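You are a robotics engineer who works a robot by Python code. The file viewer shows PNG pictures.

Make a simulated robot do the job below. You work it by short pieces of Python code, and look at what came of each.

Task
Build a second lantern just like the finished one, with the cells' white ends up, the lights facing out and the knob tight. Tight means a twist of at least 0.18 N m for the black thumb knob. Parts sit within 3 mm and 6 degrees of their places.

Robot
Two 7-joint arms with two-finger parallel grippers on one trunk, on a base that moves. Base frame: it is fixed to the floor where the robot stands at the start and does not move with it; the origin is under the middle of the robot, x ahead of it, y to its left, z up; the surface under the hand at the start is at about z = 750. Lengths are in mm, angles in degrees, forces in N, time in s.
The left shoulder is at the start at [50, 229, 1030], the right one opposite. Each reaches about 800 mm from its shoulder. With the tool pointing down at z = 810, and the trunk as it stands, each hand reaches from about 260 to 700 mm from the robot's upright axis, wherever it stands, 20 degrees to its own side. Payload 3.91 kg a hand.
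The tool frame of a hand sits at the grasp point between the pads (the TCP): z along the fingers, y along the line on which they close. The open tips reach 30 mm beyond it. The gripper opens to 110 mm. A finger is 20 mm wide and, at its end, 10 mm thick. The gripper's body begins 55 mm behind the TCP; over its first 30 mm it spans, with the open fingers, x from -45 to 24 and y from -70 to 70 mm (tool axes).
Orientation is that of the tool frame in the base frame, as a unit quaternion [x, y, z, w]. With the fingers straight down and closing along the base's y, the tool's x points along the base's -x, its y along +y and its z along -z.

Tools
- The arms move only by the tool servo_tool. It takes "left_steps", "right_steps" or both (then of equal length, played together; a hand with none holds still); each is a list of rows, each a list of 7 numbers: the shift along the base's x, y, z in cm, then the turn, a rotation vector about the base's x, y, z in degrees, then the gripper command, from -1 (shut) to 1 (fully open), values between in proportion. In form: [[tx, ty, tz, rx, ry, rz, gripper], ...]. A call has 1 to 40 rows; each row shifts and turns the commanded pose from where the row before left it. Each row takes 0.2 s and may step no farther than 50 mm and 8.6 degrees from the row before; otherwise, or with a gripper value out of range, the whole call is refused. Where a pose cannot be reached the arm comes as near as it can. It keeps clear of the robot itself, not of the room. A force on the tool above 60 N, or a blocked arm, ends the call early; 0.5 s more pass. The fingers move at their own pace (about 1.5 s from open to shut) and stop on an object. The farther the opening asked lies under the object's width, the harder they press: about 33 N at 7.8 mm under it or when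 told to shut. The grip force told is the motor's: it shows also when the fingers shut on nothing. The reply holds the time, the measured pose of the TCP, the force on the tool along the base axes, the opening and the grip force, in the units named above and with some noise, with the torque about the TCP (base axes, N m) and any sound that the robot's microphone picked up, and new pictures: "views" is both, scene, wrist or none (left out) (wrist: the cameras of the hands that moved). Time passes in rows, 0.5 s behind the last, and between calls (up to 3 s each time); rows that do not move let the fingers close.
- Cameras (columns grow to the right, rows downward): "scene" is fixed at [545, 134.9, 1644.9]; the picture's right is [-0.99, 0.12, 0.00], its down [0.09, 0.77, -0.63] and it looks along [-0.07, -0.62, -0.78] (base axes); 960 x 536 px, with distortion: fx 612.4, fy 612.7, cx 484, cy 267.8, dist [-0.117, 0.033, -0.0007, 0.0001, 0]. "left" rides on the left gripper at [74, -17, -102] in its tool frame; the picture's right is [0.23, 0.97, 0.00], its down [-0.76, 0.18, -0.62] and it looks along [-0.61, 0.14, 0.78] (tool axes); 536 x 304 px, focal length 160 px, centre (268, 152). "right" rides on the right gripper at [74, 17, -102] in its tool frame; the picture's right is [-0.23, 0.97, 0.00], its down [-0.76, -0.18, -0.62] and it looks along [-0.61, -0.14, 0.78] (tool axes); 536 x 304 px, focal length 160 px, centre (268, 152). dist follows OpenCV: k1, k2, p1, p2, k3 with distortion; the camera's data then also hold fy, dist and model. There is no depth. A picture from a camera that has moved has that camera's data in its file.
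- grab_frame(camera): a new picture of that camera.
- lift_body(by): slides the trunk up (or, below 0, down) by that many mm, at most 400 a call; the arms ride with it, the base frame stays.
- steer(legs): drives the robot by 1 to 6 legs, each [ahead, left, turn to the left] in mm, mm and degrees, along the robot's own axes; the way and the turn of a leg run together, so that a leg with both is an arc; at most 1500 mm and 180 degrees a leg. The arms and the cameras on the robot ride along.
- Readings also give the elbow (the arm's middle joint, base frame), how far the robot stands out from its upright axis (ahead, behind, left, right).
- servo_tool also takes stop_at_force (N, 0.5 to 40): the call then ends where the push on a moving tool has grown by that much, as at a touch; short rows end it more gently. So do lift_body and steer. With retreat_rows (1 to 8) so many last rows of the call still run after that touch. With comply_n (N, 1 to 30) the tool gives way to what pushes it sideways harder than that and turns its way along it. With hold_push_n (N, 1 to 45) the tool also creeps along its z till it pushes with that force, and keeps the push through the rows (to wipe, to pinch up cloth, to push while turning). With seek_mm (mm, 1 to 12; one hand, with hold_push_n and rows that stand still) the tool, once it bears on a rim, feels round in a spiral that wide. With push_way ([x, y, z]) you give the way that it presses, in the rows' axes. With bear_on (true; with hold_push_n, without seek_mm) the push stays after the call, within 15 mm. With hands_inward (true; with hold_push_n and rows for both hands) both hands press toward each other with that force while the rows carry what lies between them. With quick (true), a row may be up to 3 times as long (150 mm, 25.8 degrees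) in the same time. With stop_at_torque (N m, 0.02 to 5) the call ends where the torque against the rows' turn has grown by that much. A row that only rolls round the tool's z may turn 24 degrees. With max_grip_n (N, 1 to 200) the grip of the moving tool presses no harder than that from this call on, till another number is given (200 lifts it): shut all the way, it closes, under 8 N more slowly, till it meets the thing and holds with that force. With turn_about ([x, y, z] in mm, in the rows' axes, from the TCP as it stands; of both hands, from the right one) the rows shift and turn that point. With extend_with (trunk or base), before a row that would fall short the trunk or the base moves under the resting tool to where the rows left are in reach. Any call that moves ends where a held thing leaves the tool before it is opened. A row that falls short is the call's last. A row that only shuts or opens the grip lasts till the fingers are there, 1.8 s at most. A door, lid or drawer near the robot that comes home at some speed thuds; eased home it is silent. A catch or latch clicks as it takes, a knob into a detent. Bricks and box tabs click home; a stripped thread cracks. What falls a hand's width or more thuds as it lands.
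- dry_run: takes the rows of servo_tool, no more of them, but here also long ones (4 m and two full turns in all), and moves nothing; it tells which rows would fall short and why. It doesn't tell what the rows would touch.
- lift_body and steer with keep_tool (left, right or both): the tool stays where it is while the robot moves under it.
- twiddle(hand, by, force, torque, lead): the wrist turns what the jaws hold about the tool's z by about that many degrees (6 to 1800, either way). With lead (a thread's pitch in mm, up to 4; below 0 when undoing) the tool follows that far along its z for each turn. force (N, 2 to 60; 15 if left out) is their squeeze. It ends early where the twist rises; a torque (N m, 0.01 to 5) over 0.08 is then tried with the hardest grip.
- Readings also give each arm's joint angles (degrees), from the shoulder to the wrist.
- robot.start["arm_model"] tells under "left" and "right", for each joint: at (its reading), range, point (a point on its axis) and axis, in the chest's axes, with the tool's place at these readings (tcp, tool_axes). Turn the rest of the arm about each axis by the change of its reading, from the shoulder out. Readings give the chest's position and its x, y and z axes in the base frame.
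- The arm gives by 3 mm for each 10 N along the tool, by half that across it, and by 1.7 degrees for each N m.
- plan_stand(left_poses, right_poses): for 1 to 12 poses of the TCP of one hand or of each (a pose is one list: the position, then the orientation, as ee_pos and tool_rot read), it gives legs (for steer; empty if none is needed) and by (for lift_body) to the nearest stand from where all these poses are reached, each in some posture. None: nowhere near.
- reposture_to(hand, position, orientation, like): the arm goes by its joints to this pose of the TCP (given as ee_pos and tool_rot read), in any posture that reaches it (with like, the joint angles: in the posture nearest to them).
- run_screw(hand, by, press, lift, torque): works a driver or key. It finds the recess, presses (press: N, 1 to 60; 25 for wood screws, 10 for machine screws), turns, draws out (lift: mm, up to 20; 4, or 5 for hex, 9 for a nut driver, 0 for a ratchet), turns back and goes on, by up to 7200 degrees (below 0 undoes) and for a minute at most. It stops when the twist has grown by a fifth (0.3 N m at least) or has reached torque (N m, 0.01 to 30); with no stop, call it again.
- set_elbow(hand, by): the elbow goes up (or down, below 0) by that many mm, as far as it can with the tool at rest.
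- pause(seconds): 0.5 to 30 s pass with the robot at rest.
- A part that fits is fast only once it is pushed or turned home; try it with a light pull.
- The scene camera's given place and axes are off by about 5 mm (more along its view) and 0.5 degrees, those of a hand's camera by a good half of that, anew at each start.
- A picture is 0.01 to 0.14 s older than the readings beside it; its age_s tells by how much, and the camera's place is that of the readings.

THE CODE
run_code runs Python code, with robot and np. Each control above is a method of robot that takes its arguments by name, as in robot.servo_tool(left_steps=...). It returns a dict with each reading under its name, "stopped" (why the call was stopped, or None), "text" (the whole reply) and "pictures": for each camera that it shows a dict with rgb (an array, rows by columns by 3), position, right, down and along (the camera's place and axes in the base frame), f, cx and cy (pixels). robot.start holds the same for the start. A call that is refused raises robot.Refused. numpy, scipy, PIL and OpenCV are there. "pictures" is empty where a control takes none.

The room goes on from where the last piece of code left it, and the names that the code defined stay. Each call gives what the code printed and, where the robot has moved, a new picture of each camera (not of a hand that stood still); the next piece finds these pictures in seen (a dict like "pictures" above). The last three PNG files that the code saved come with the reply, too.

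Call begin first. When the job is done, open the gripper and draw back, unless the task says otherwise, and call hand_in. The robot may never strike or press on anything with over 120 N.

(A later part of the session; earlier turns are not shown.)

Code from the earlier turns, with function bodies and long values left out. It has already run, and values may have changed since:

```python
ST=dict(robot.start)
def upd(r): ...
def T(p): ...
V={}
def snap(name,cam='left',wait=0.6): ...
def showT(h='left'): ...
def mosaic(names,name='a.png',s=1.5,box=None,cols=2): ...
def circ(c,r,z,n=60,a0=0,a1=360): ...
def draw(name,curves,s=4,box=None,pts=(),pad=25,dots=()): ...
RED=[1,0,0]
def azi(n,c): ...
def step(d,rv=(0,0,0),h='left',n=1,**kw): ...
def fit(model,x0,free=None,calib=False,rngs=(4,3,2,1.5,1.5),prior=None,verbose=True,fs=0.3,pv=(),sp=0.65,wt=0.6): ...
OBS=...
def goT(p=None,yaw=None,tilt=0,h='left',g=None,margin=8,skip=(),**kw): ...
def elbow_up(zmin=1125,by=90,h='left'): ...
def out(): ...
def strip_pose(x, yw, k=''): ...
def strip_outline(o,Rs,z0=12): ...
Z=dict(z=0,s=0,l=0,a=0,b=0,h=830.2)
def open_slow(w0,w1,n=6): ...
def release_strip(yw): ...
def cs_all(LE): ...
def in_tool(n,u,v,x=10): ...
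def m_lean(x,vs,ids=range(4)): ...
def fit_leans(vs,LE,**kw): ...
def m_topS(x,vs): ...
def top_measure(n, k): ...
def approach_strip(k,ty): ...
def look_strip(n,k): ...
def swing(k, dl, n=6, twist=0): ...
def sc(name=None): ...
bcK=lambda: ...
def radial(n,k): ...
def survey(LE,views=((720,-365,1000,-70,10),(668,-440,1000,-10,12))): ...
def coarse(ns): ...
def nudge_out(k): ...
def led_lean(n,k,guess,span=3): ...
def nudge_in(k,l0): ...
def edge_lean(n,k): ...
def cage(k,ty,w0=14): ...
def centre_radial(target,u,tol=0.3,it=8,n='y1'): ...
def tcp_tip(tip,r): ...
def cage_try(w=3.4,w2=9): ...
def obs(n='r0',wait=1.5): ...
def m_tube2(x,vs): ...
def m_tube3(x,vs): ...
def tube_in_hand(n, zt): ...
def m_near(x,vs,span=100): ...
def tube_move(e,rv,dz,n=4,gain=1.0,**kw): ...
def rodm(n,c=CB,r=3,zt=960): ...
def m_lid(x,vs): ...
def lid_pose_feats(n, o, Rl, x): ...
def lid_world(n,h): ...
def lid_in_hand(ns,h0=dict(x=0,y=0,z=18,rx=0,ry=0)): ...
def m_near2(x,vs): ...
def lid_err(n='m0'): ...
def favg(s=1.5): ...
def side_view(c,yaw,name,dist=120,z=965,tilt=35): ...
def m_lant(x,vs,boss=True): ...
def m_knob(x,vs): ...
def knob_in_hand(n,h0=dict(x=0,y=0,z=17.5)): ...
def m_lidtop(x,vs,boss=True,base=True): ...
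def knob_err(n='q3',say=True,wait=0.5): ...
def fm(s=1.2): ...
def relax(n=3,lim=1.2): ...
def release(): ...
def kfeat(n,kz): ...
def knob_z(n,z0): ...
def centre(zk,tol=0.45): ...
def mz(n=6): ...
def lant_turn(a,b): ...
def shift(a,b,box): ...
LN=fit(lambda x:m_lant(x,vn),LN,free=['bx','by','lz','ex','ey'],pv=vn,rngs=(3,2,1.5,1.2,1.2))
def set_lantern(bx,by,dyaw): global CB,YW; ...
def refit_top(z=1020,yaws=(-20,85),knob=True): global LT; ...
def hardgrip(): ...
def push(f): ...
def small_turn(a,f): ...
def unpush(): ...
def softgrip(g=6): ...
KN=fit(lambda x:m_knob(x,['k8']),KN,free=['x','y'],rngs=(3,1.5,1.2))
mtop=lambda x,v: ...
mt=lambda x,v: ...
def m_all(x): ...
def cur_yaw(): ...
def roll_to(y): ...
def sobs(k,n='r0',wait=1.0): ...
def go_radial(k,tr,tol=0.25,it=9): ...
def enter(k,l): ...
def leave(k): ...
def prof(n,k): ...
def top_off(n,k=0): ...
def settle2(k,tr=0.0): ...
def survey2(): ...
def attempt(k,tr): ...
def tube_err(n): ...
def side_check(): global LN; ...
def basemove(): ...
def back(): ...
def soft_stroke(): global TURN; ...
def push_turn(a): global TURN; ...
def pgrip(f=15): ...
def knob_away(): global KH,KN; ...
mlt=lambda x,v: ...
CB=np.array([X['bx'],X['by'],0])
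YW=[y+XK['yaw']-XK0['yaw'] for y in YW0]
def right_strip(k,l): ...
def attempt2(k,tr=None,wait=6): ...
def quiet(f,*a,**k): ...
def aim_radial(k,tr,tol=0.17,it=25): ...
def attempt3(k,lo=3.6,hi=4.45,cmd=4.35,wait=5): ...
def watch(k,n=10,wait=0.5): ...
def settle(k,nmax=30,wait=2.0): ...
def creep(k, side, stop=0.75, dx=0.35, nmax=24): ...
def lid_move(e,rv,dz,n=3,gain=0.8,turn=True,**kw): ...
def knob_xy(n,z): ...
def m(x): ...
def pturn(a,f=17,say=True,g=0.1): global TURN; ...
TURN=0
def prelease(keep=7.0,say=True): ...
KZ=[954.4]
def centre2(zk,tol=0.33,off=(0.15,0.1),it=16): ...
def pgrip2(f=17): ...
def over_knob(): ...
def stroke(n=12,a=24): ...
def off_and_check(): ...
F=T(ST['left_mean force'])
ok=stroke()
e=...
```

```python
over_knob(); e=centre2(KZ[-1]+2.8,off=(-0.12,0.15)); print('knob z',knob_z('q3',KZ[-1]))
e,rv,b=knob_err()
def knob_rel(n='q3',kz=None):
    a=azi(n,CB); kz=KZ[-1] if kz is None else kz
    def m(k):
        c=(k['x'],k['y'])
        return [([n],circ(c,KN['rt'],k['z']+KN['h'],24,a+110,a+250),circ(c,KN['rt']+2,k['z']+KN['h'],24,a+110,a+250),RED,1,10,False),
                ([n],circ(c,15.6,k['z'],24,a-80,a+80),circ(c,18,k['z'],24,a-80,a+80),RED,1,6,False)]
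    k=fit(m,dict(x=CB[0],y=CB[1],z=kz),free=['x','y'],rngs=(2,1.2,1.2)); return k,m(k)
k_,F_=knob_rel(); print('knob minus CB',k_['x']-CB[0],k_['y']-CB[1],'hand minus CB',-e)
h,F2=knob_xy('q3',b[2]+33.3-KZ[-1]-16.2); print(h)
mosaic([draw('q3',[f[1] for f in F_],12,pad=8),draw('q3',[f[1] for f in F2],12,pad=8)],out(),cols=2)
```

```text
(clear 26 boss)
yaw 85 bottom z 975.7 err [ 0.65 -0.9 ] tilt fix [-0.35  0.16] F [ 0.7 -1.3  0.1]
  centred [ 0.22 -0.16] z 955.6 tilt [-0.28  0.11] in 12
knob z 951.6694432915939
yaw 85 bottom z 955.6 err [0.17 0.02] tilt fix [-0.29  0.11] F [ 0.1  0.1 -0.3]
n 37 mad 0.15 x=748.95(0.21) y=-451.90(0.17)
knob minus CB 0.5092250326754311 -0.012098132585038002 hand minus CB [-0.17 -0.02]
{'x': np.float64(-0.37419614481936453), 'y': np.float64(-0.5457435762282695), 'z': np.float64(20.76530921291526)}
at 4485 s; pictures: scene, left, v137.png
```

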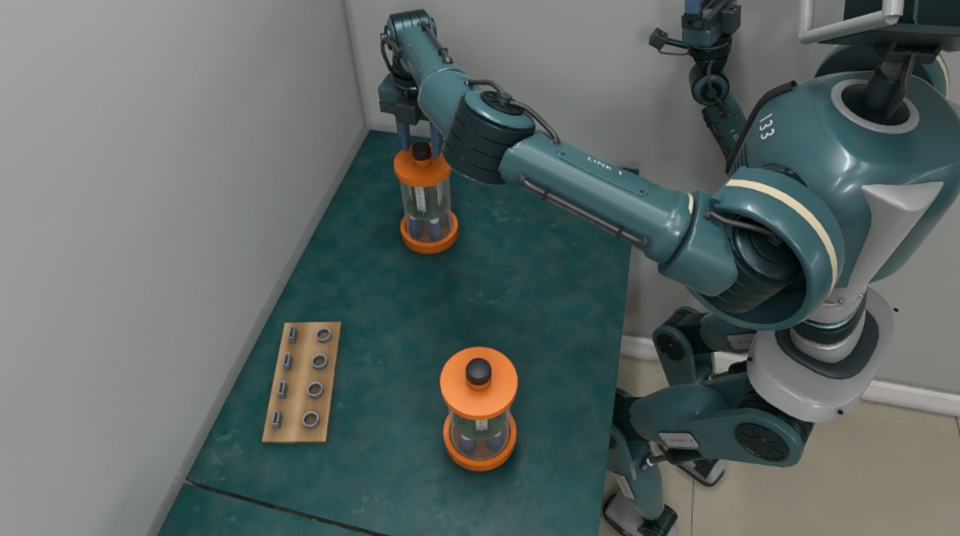

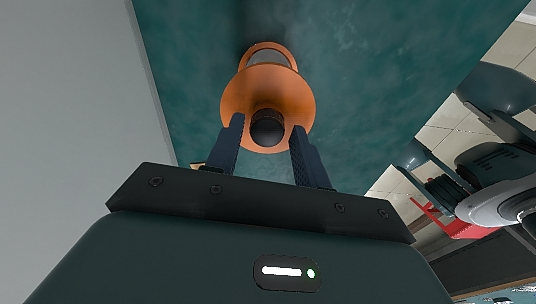

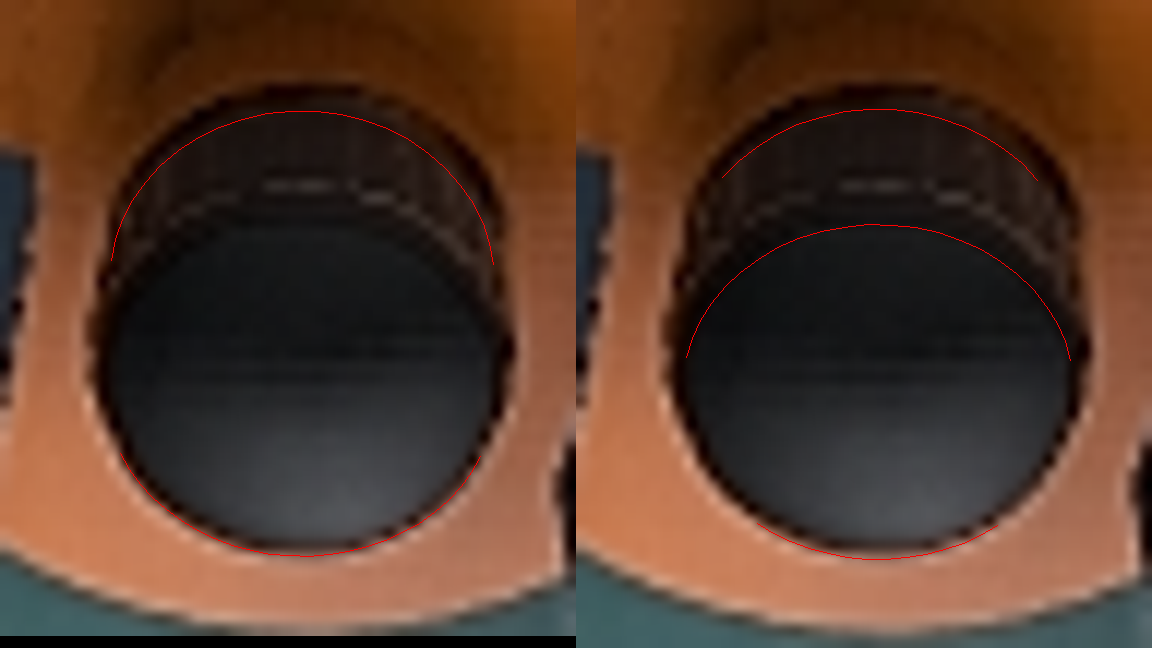

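```python
e=centre2(KZ[-1]+2.8,off=(-0.22,0.1),tol=0.3,it=25)
assert np.linalg.norm(e)<0.35
pgrip2()
F=T(ST['left_mean force']); assert np.hypot(*F[:2])<6
ok=stroke(12,25); print(ok)
if ok:
    prelease(); e,rv,b=knob_err(); KZ.append(KZ[-1]-0.83); print(np.round(KZ,2),knob_z('q3',KZ[-1]),basemove())
showT()
```

```text
centred [-0.04  0.1 ] z 954.3 tilt [-0.27  0.11] in 14
  grip [ 0.9 -0.2  0.2] [ 0.1 -0.3  0.1] [0. 0. 0.] pushed [ 2.5  1.6 13.4] ring [ 0.37 -0.07] turn 0.0 strips [0.06 0.1 ]
889 Mz 0.03 F [-0.2  2.6 13.6] e [-0.5  0.2] z 954.0 ring [ 0.39 -0.07] turn -0.1 strips [0.02 0.09] 
914 Mz 0.02 F [-0.9  1.5 15.5] e [-0.4  0.1] z 953.8 ring [ 0.42 -0.08] turn -0.1 strips [0.   0.09] 
939 Mz 0.03 F [-1.8  1.5 15. ] e [-0.4  0. ] z 953.5 ring [ 0.41 -0.09] turn -0.1 strips [0.01 0.1 ] 
964 Mz 0.01 F [-3.2  3.7 16.8] e [-0.4 -0.1] z 953.1 ring [ 0.4  -0.09] turn -0.2 strips [-0.01  0.06] 
989 Mz 0.04 F [-1.8  1.6 14.9] e [-0.5 -0.1] z 952.8 ring [ 0.39 -0.11] turn -0.1 strips [0.02 0.07] 
1014 Mz 0.02 F [-0.3  4.  15. ] e [-0.6 -0.1] z 952.6 ring [ 0.4  -0.12] turn -0.2 strips [0.02 0.11] 
1039 Mz 0.01 F [ 1.6  0.8 16.3] e [-1.   1.8] z 952.4 ring [ 0.35 -0.13] turn -0.0 strips [0.07 0.13] 
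1064 Mz 0.0 F [ 1.   0.7 16.1] e [-0.4  0.8] z 951.9 ring [ 0.37 -0.12] turn -0.1 strips [0.06 0.12] 
1089 Mz 0.04 F [ 3.   0.7 14.3] e [-0.7 -0. ] z 951.6 ring [ 0.36 -0.13] turn -0.0 strips [0.09 0.17] 
1114 Mz 0.02 F [ 1.9  0.4 14.9] e [-0.8 -0. ] z 951.3 ring [ 0.37 -0.15] turn -0.0 strips [0.09 0.2 ] 
1139 Mz 0.02 F [ 1.6  0.3 16.7] e [-0.8  0.1] z 951.3 ring [ 0.38 -0.15] turn 0.3 strips [0.08 0.19] 
1164 Mz 0.03 F [ 0.7  0.5 18.1] e [-0.7 -0. ] z 951.1 ring [ 0.37 -0.12] turn 0.1 strips [0.09 0.15] 
True
  release [ 1.9 -2.   7.7] [-0.8 -1.1  5. ] [-1.4 -0.9  5.2] [-0.6 -1.2  4.8] [-0.6 -1.2  4.9] [-0.8 -1.1  5.4] [-0.5 -1.1  5.4] [-0.5 -1.2  4.9] [-0.5 -1.2  4.9] [-0.8 -1.3  4.1]
yaw 145 bottom z 947.5 err [-1.39 -1.23] tilt fix [ 0.13 -0.31] F [-0.2  0.3  1.1]
[954.4  953.46 952.7  951.9  951.07] 950.0712388335326 ring [ 0.4  -0.13] turn -0.2 strips [0.04 0.13]
left T [ 749.17 -450.72  980.5 ] yaw 145.4 tilt 0.3 roll 0.3 F [-0.19  0.25  1.1 ] M [ 0.01 -0.03  0.02] w 41.5 gf 0.0 el [ 587. -197. 1170.] q [  98.   26.  -99.   58.   99.  -89. -154.]
at 4559 s; pictures: scene, left
```

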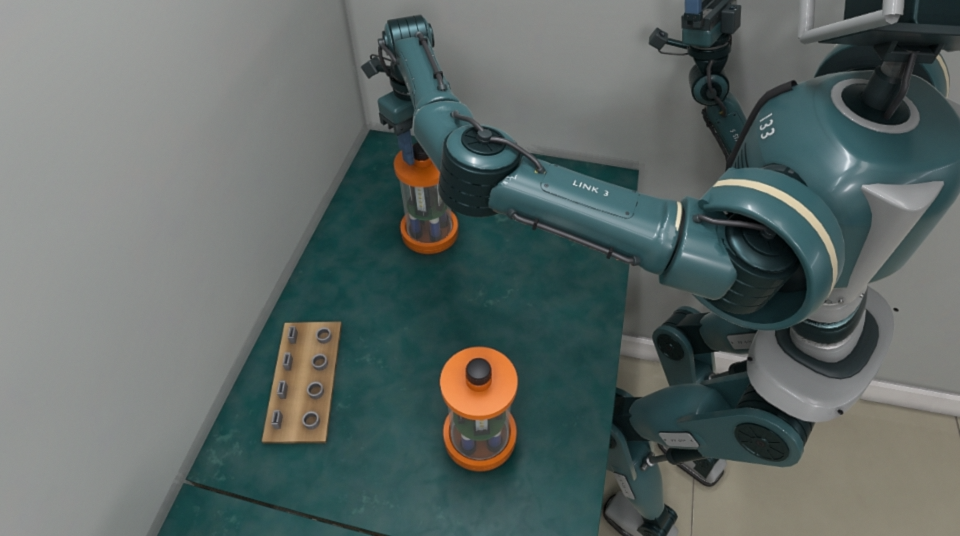

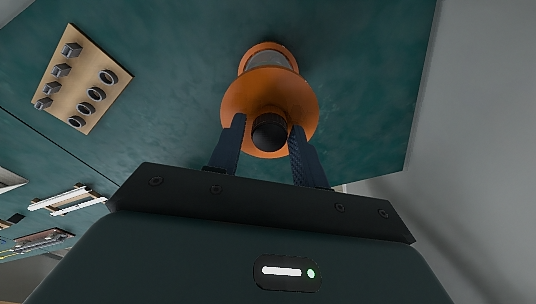

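```python
off_and_check()
over_knob(); e=centre2(KZ[-1]+3.3,off=(-0.3,0.1),tol=0.3,it=25); print('knob z',knob_z('q3',KZ[-1]))
k_,F_=knob_rel(); print('knob minus CB',k_['x']-CB[0],k_['y']-CB[1]); e,rv,b=knob_err()
```

```text
lid z 921.4162310119733
  (clear 25 boss)
yaw 85 bottom z 976.0 err [-0.29  0.45] tilt fix [-0.17 -0.06] F [ 0.7 -0.5 -0.4]
  centred [0.06 0.09] z 954.2 tilt [-0.22 -0.02] in 5
knob z 951.0819968534448
n 35 mad 0.10 x=749.06(0.21) y=-451.84(0.17)
knob minus CB 0.6121457560170711 0.05137066888079289
yaw 85 bottom z 954.2 err [-0.31  0.1 ] tilt fix [-0.22 -0.02] F [-0.3 -0.5 -0.2]
at 4589 s; pictures: scene, left, v138.png
```

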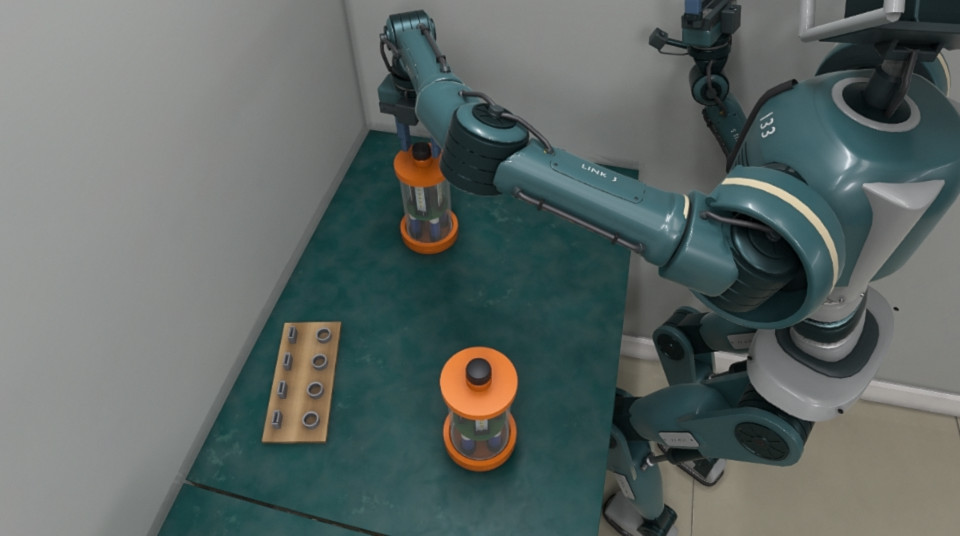

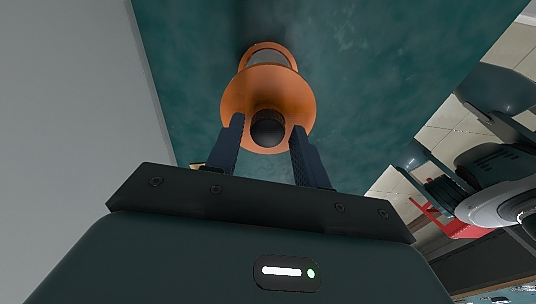

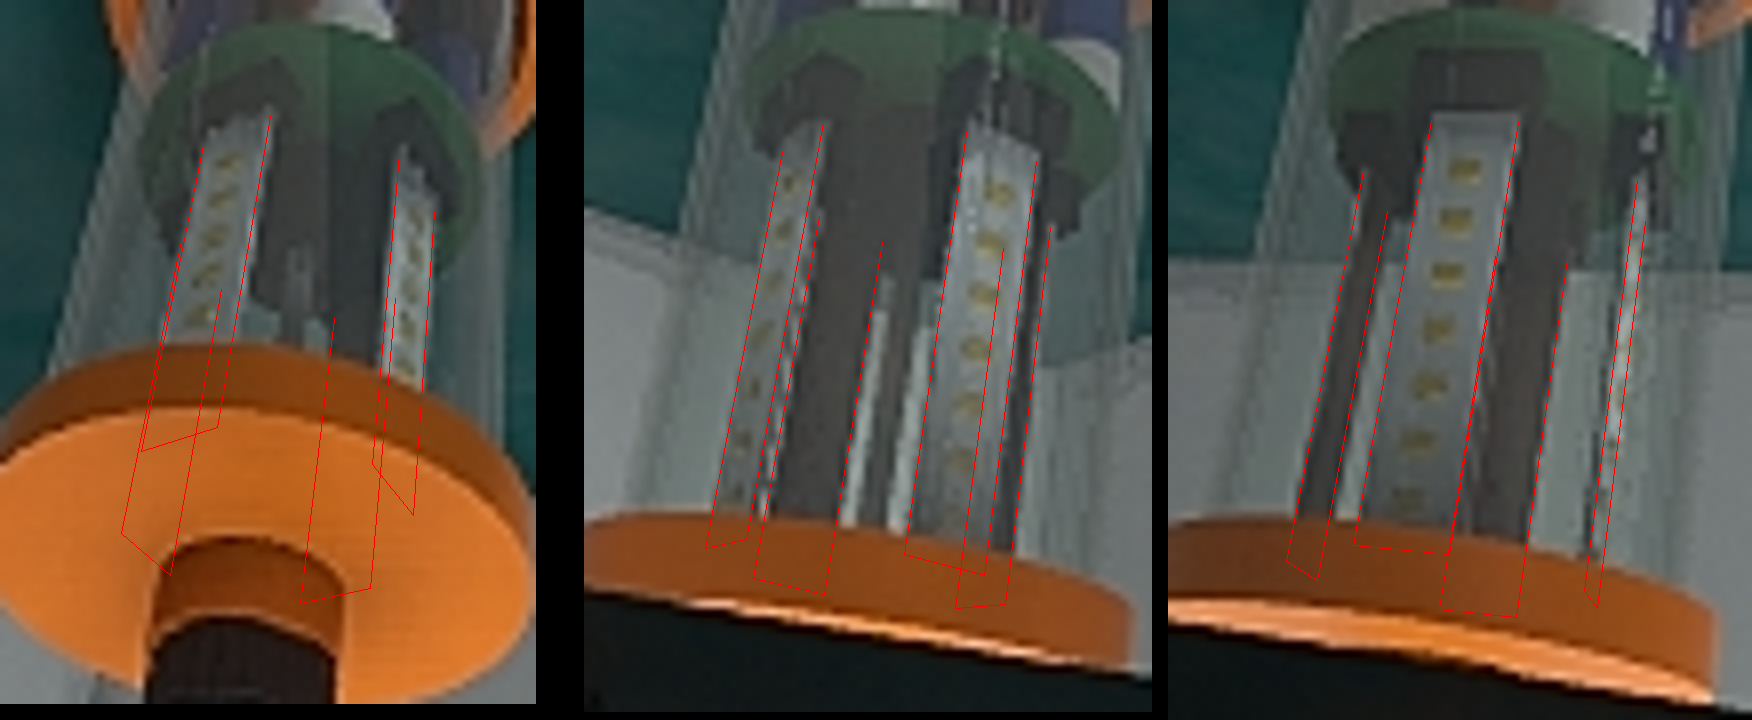

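```python
pgrip2()
F=T(ST['left_mean force']); assert np.hypot(*F[:2])<6
ok=stroke(9,24); print(ok); showT()
```

```text
grip [-0.2 -0.1  0.5] [ 0.1  0.2 -0.1] [ 0.1 -0.1 -0.1] pushed [ 1.   1.6 13.2] ring [ 0.41 -0.11] turn -0.0 strips [0.05 0.11]
1188 Mz 0.02 F [-0.9  1.5 12.9] e [-0.8  0.2] z 954.1 ring [ 0.47 -0.1 ] turn -0.3 strips [0.01 0.09] 
1212 Mz 0.05 F [-1.2  4.  16.8] e [-0.6  0.2] z 953.8 ring [ 0.46 -0.11] turn -0.2 strips [0.01 0.12] 
1236 Mz 0.03 F [ 0.6  0.1 14.3] e [-0.6  0.2] z 953.6 ring [ 0.39 -0.13] turn 0.0 strips [0.05 0.04] 
1260 Mz 0.03 F [ 0.2  2.4 16.9] e [-0.6  0.1] z 953.5 ring [ 0.46 -0.12] turn -0.3 strips [0.02 0.1 ] 
1284 Mz 0.04 F [ 0.   2.5 14.1] e [-0.5 -0.1] z 953.2 ring [ 0.46 -0.12] turn -0.3 strips [0.02 0.09] 
1308 Mz 0.01 F [-0.3  4.5 16.4] e [-0.6 -0. ] z 953.1 ring [ 0.39 -0.15] turn 0.1 strips [0.12 0.11] 
1332 Mz 0.01 F [ 1.8  2.1 16. ] e [-0.6 -0. ] z 953.0 ring [ 0.42 -0.16] turn -0.2 strips [0.08 0.08] 
1356 Mz 0.06 F [ 2.8  0.1 14.6] e [-0.2  1.8] z 953.1 ring [ 0.44 -0.17] turn -0.1 strips [0.08 0.08] 
1380 Mz 0.02 F [ 2.   2.6 15.8] e [-0.8 -0. ] z 952.7 ring [ 0.45 -0.15] turn -0.1 strips [0.07 0.08] 
True
left T [ 748.74 -451.61  985.9 ] yaw -130.8 tilt 0.3 roll 0.5 F [ 2.2  3.1 16.2] M [-0.04 -0.11  0.06] w 30.1 gf 31.9 el [ 588. -199. 1174.] q [ 98.  27. -98.  59.  98. -89. -69.]
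at 4624 s; pictures: scene, left
```

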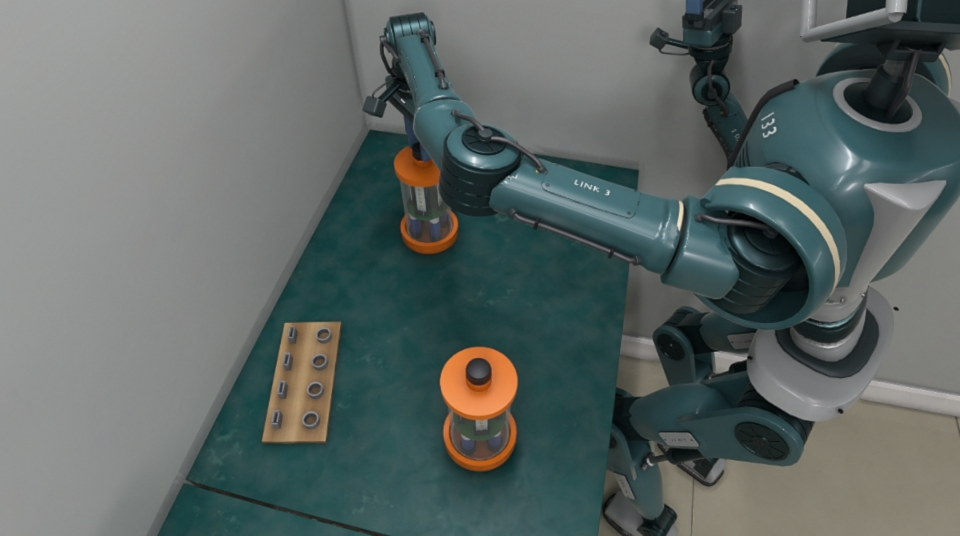

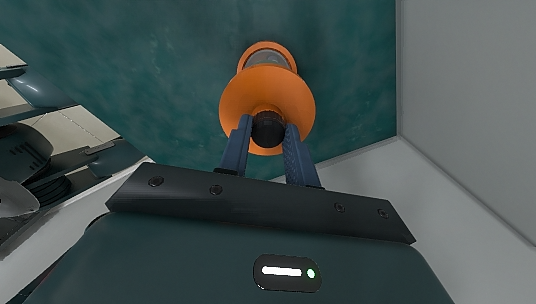

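```python
for i in range(6):
    m0,z_,F=pturn(14,g=0.14)
    if abs(m0)>0.15 or np.hypot(*F[:2])>7.5: break
showT()
```

```text
1394 Mz 0.06 F [ 2.4  0.9 17.1] e [-0.8 -0.1] z 952.6 ring [ 0.45 -0.16] turn 0.1 strips [ 0.07 -0.02] 
1408 Mz 0.1 F [ 0.6  0.  17.8] e [-0.8  0. ] z 952.3 ring [ 0.45 -0.16] turn 0.0 strips [0.09 0.08] 
1422 Mz 0.17 F [ 1.5 -1.2 15.4] e [-0.8 -0. ] z 952.2 ring [ 0.45 -0.18] turn 0.3 strips [0.09 0.1 ] 
left T [ 748.64 -451.01  986.5 ] yaw -172.8 tilt -0.1 roll 0.7 F [ 2.64 -1.19 16.9 ] M [-0.19 -0.08  0.16] w 30.1 gf 32.2 el [ 587. -197. 1173.] q [  98.   27.  -98.   59.   98.  -89. -111.]
at 4629 s; pictures: scene, left
```

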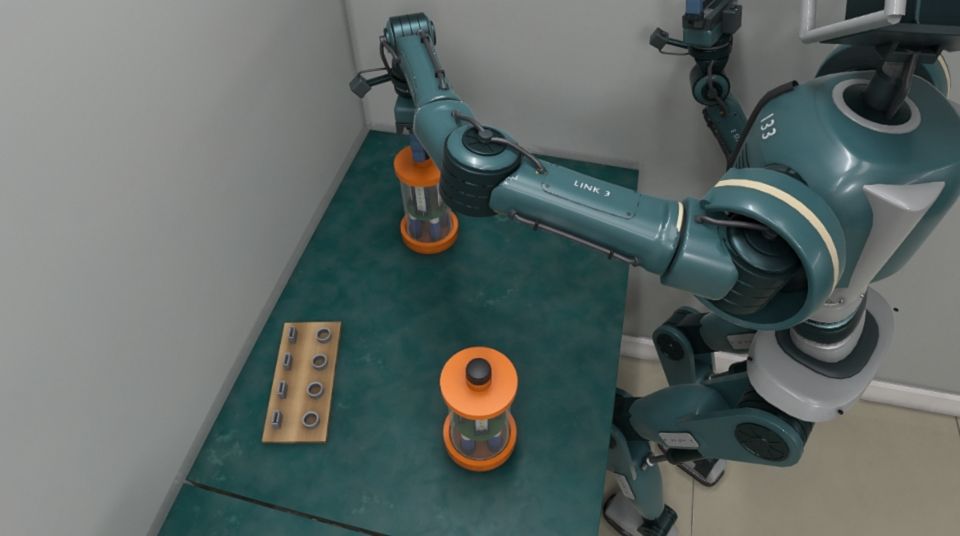

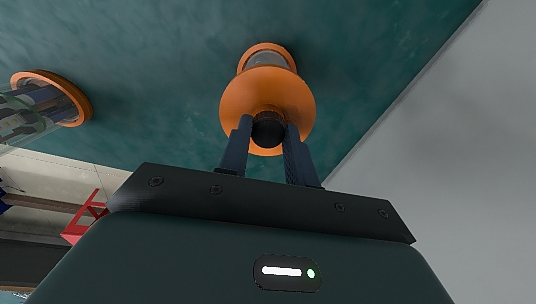

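```python
hits=0; TW=[]
for i,a in enumerate((8,8,6,6,5,5)):
    m0,z_,F=pturn(a,f=18,g=0.14); TW.append((TURN,m0))
    hits+=m0>=0.265
    if hits>=2 or m0>0.33 or np.hypot(*F[:2])>7.5: break
showT(); print(TW)
```

```text
1430 Mz 0.21 F [ 0.1  0.6 17.4] e [-0.7  0. ] z 952.2 ring [ 0.45 -0.16] turn 0.1 strips [0.09 0.09] 
1438 Mz 0.28 F [ 1.6 -1.6 17.4] e [-0.8  0.1] z 952.2 ring [ 0.49 -0.18] turn 0.1 strips [0.03 0.03] 
1444 Mz 0.29 F [ 1.7 -1.6 17.7] e [-0.8  0.1] z 952.3 ring [ 0.47 -0.17] turn 0.0 strips [0.05 0.01] 
left T [ 748.48 -451.17  986.3 ] yaw 165.5 tilt -0.6 roll 0.5 F [ 2.11 -1.8  18.1 ] M [-0.11 -0.02  0.18] w 30.0 gf 31.6 el [ 588. -194. 1166.] q [  97.   27.  -96.   59.   97.  -90. -133.] 
[(1430, 0.21), (1438, 0.28), (1444, 0.29)]
at 4634 s; pictures: scene, left
```

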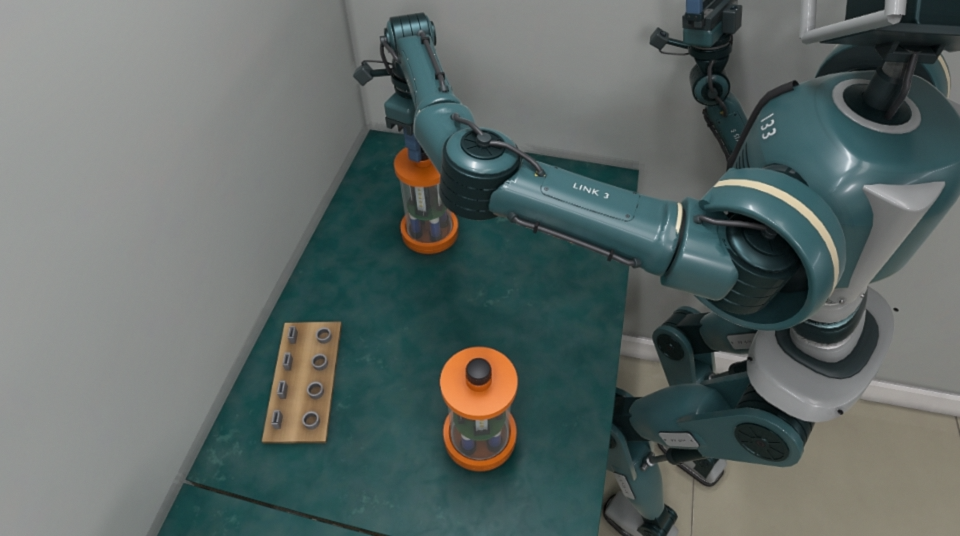

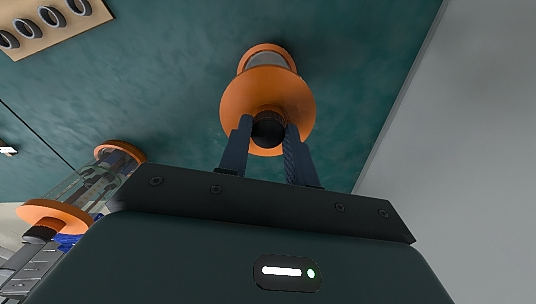

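```python
v,Fm=mz(8); print(v,np.round(Fm,1))
if abs(v[-3:].mean())>0.06: v,Fm=mz(10); print(v,np.round(Fm,1))
assert abs(v[-3:].mean())<0.08
prelease(); e,rv,b=knob_err(); print(basemove())
OBS['boss']=(CB[0],CB[1],17,968)
off_and_check(); print(LN)
```

```text
[0.11 0.15 0.09 0.09 0.08 0.06 0.02 0.09] [ 2.1 -1.4 17.7]
  release [2.3 1.1 8.4] [ 1.2 -0.9  6.8] [-0.4 -0.6  6.6] [ 0.6 -0.3  6.8] [ 1. -1.  7.] [ 1.2 -0.5  6.9] [ 1.5 -0.9  6.9] [ 1.4 -1.1  5.9] [ 1.1 -1.1  5. ] [-0.  -1.3  3.9]
yaw 165 bottom z 948.5 err [-0.8  -1.32] tilt fix [-0.11  0.02] F [-0.  -1.5 -0.8]
ring [ 0.52 -0.14] turn -0.1 strips [0.06 0.08]
lid z 921.3172204332501
{'bx': np.float64(748.445556528362), 'by': np.float64(-451.88923319256605), 'bz': 773.5, 'z0': 751.9, 'ex': np.float64(-0.6363773628744688), 'ey': np.float64(-0.290816694911485), 'lz': np.float64(921.3172204332501), 'h1': 12.8, 'r': 49.8}
at 4666 s; pictures: scene, left, v139.png
```

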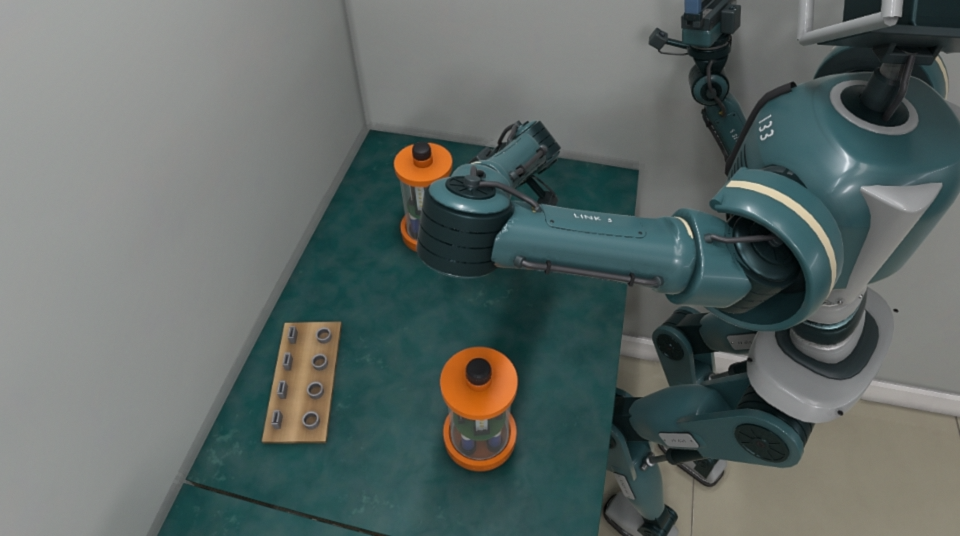

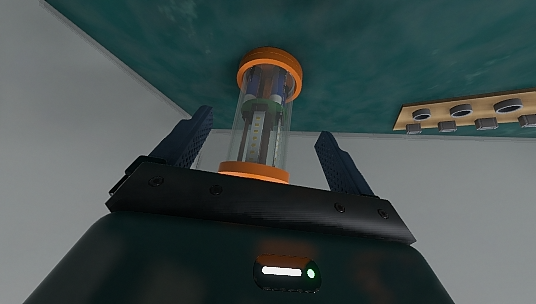

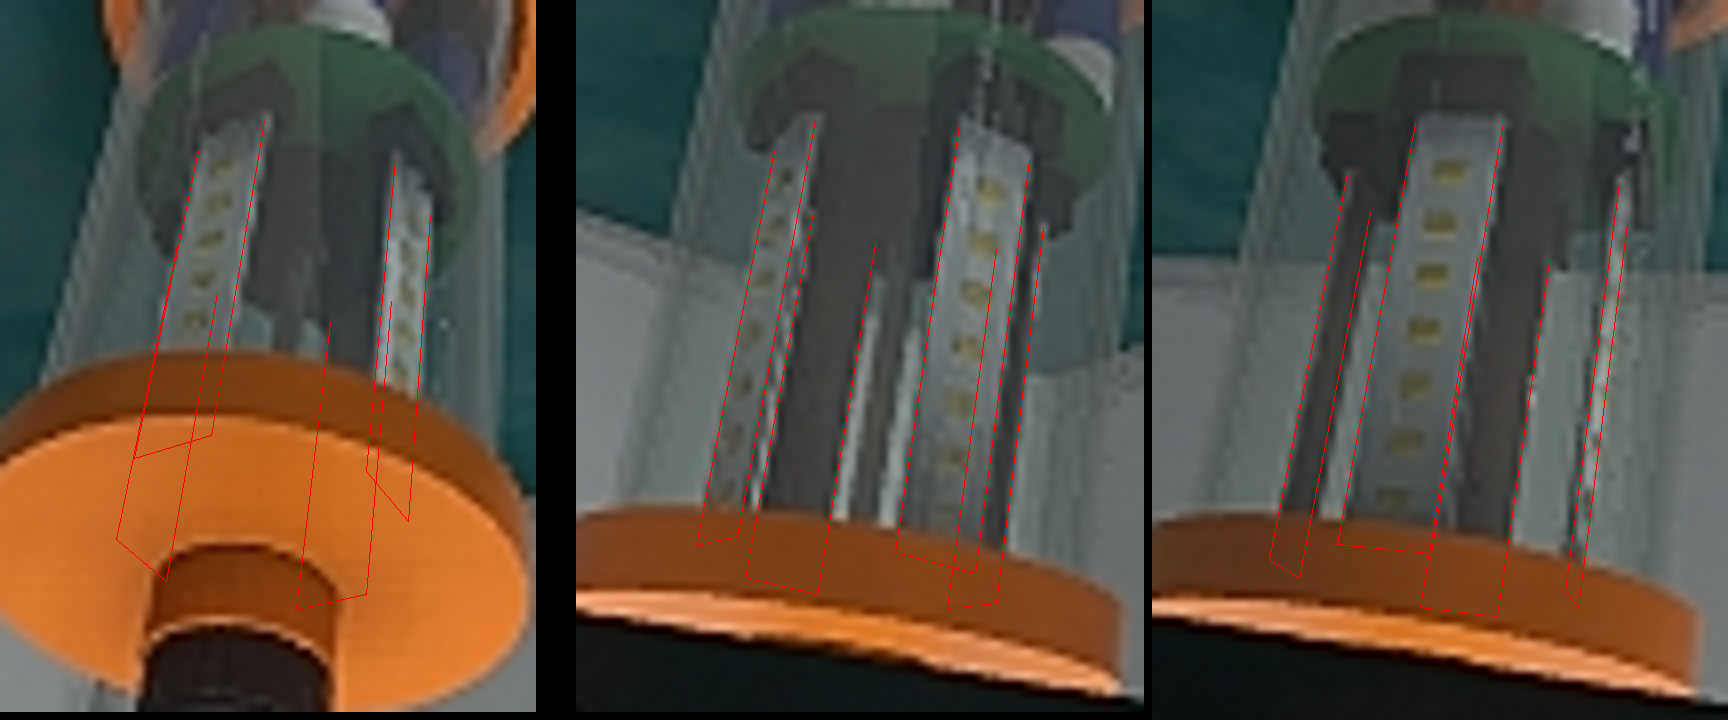

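```python
upd(robot.pause(seconds=15)); snap('n2'); fit(lambda x:m_lant(x,['n2']),LN,free=[],pv=['n2'],sp=2.5,rngs=(3,1.5,1.2),verbose=False)
a_=draw('n2',[strip_outline(*strip_pose(Z,YW[k])) for k in range(4)],6,pad=40)
goT([600,-385,1010],-24,15,g=1,max_grip_n=200); goT([520,-330,1090],-30,0,g=1); elbow_up(1180,50)
upd(robot.pause(seconds=3)); snap('SF','scene'); showT()
from PIL import Image
im=V['SF']['rgb']
c1=Image.fromarray(im[130:270,380:480]).resize((500,700),Image.LANCZOS); c2=Image.fromarray(im[338:478,430:530]).resize((500,700),Image.LANCZOS)
W_=Image.new('RGB',(1000,700)); W_.paste(c1,(0,0)); W_.paste(c2,(500,0)); 
mosaic([a_],out(),cols=1); W_.save(out())
print({k:ST[k] for k in ST if 'grip_width' in k})
```

```text
left T [ 599.06 -384.83 1012.2 ] yaw -24.0 tilt 15.1 roll 0.1 F [ 0.88  0.2  -0.5 ] M [0.02 0.05 0.01] w 110.0 gf 0.1 el [ 560.  -68. 1244.] q [ 120.   48. -114.  119.   92.  -75.   74.] 
left T [ 519.57 -327.27 1087.7 ] yaw -29.9 tilt -0.0 roll 0.1 F [-0.28 -0.42  0.4 ] M [-0.03  0.01  0.  ] w 110.0 gf 0.0 el [ 534.  -26. 1260.] q [ 130.   54. -107.  124.  118.  -92.   66.] 
left T [ 519.76 -327.52 1087.4 ] yaw -29.9 tilt -0.0 roll 0.1 F [ 0.13 -0.06  0.4 ] M [-0.02 -0.01  0.  ] w 110.0 gf 0.2 el [ 536.  -28. 1259.] q [ 130.   54. -107.  124.  118.  -92.   66.] 
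{'left_grip_width': 110.0, 'right_grip_width': 110.0}
at 4688 s; pictures: scene, left, v140.png, v141.png
```

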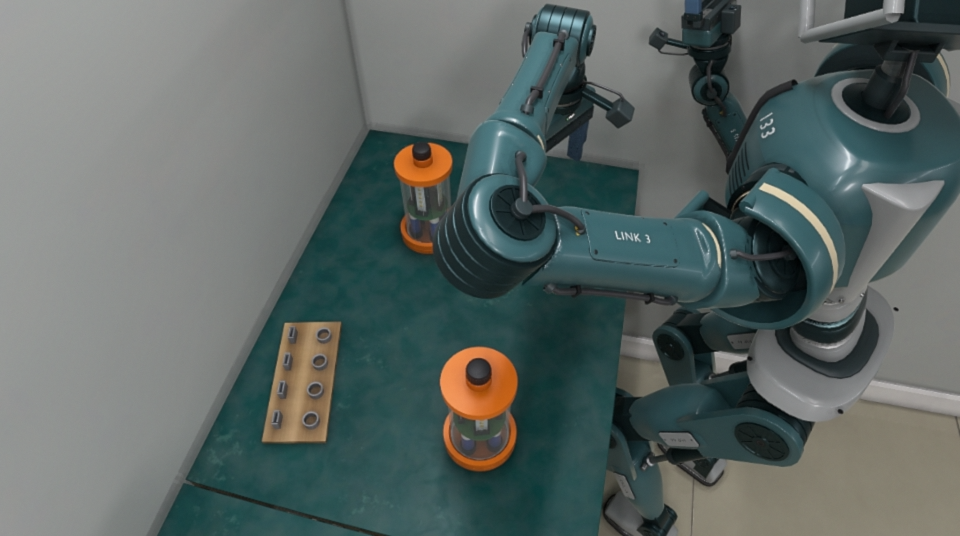

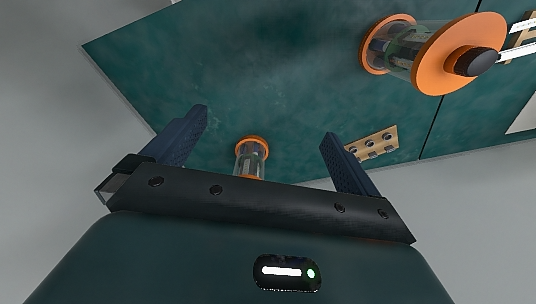

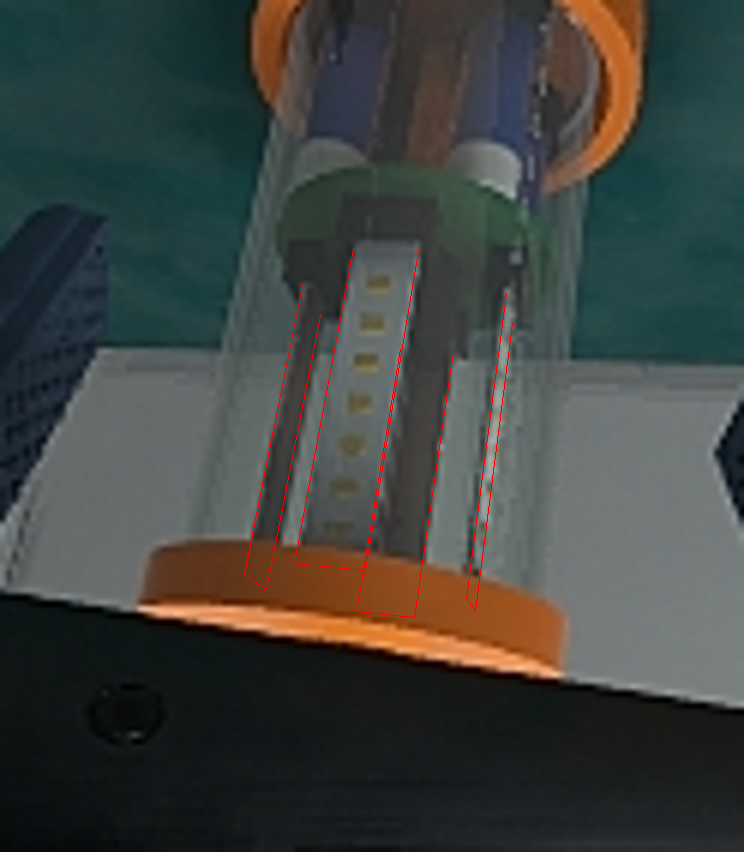

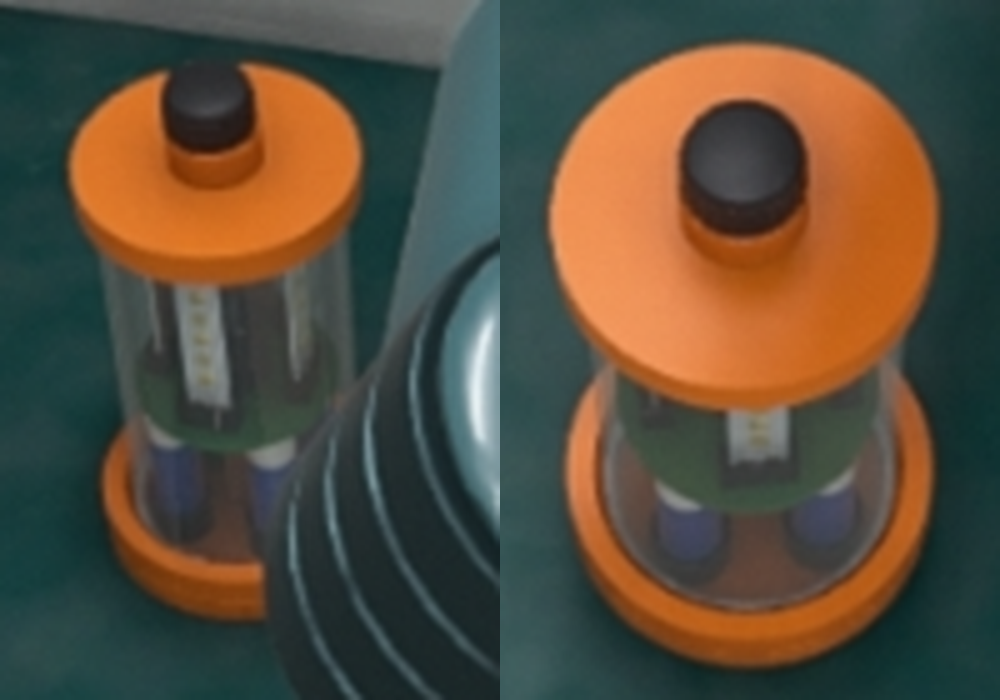

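Request:
hand_in()

```text
Handed in.
```

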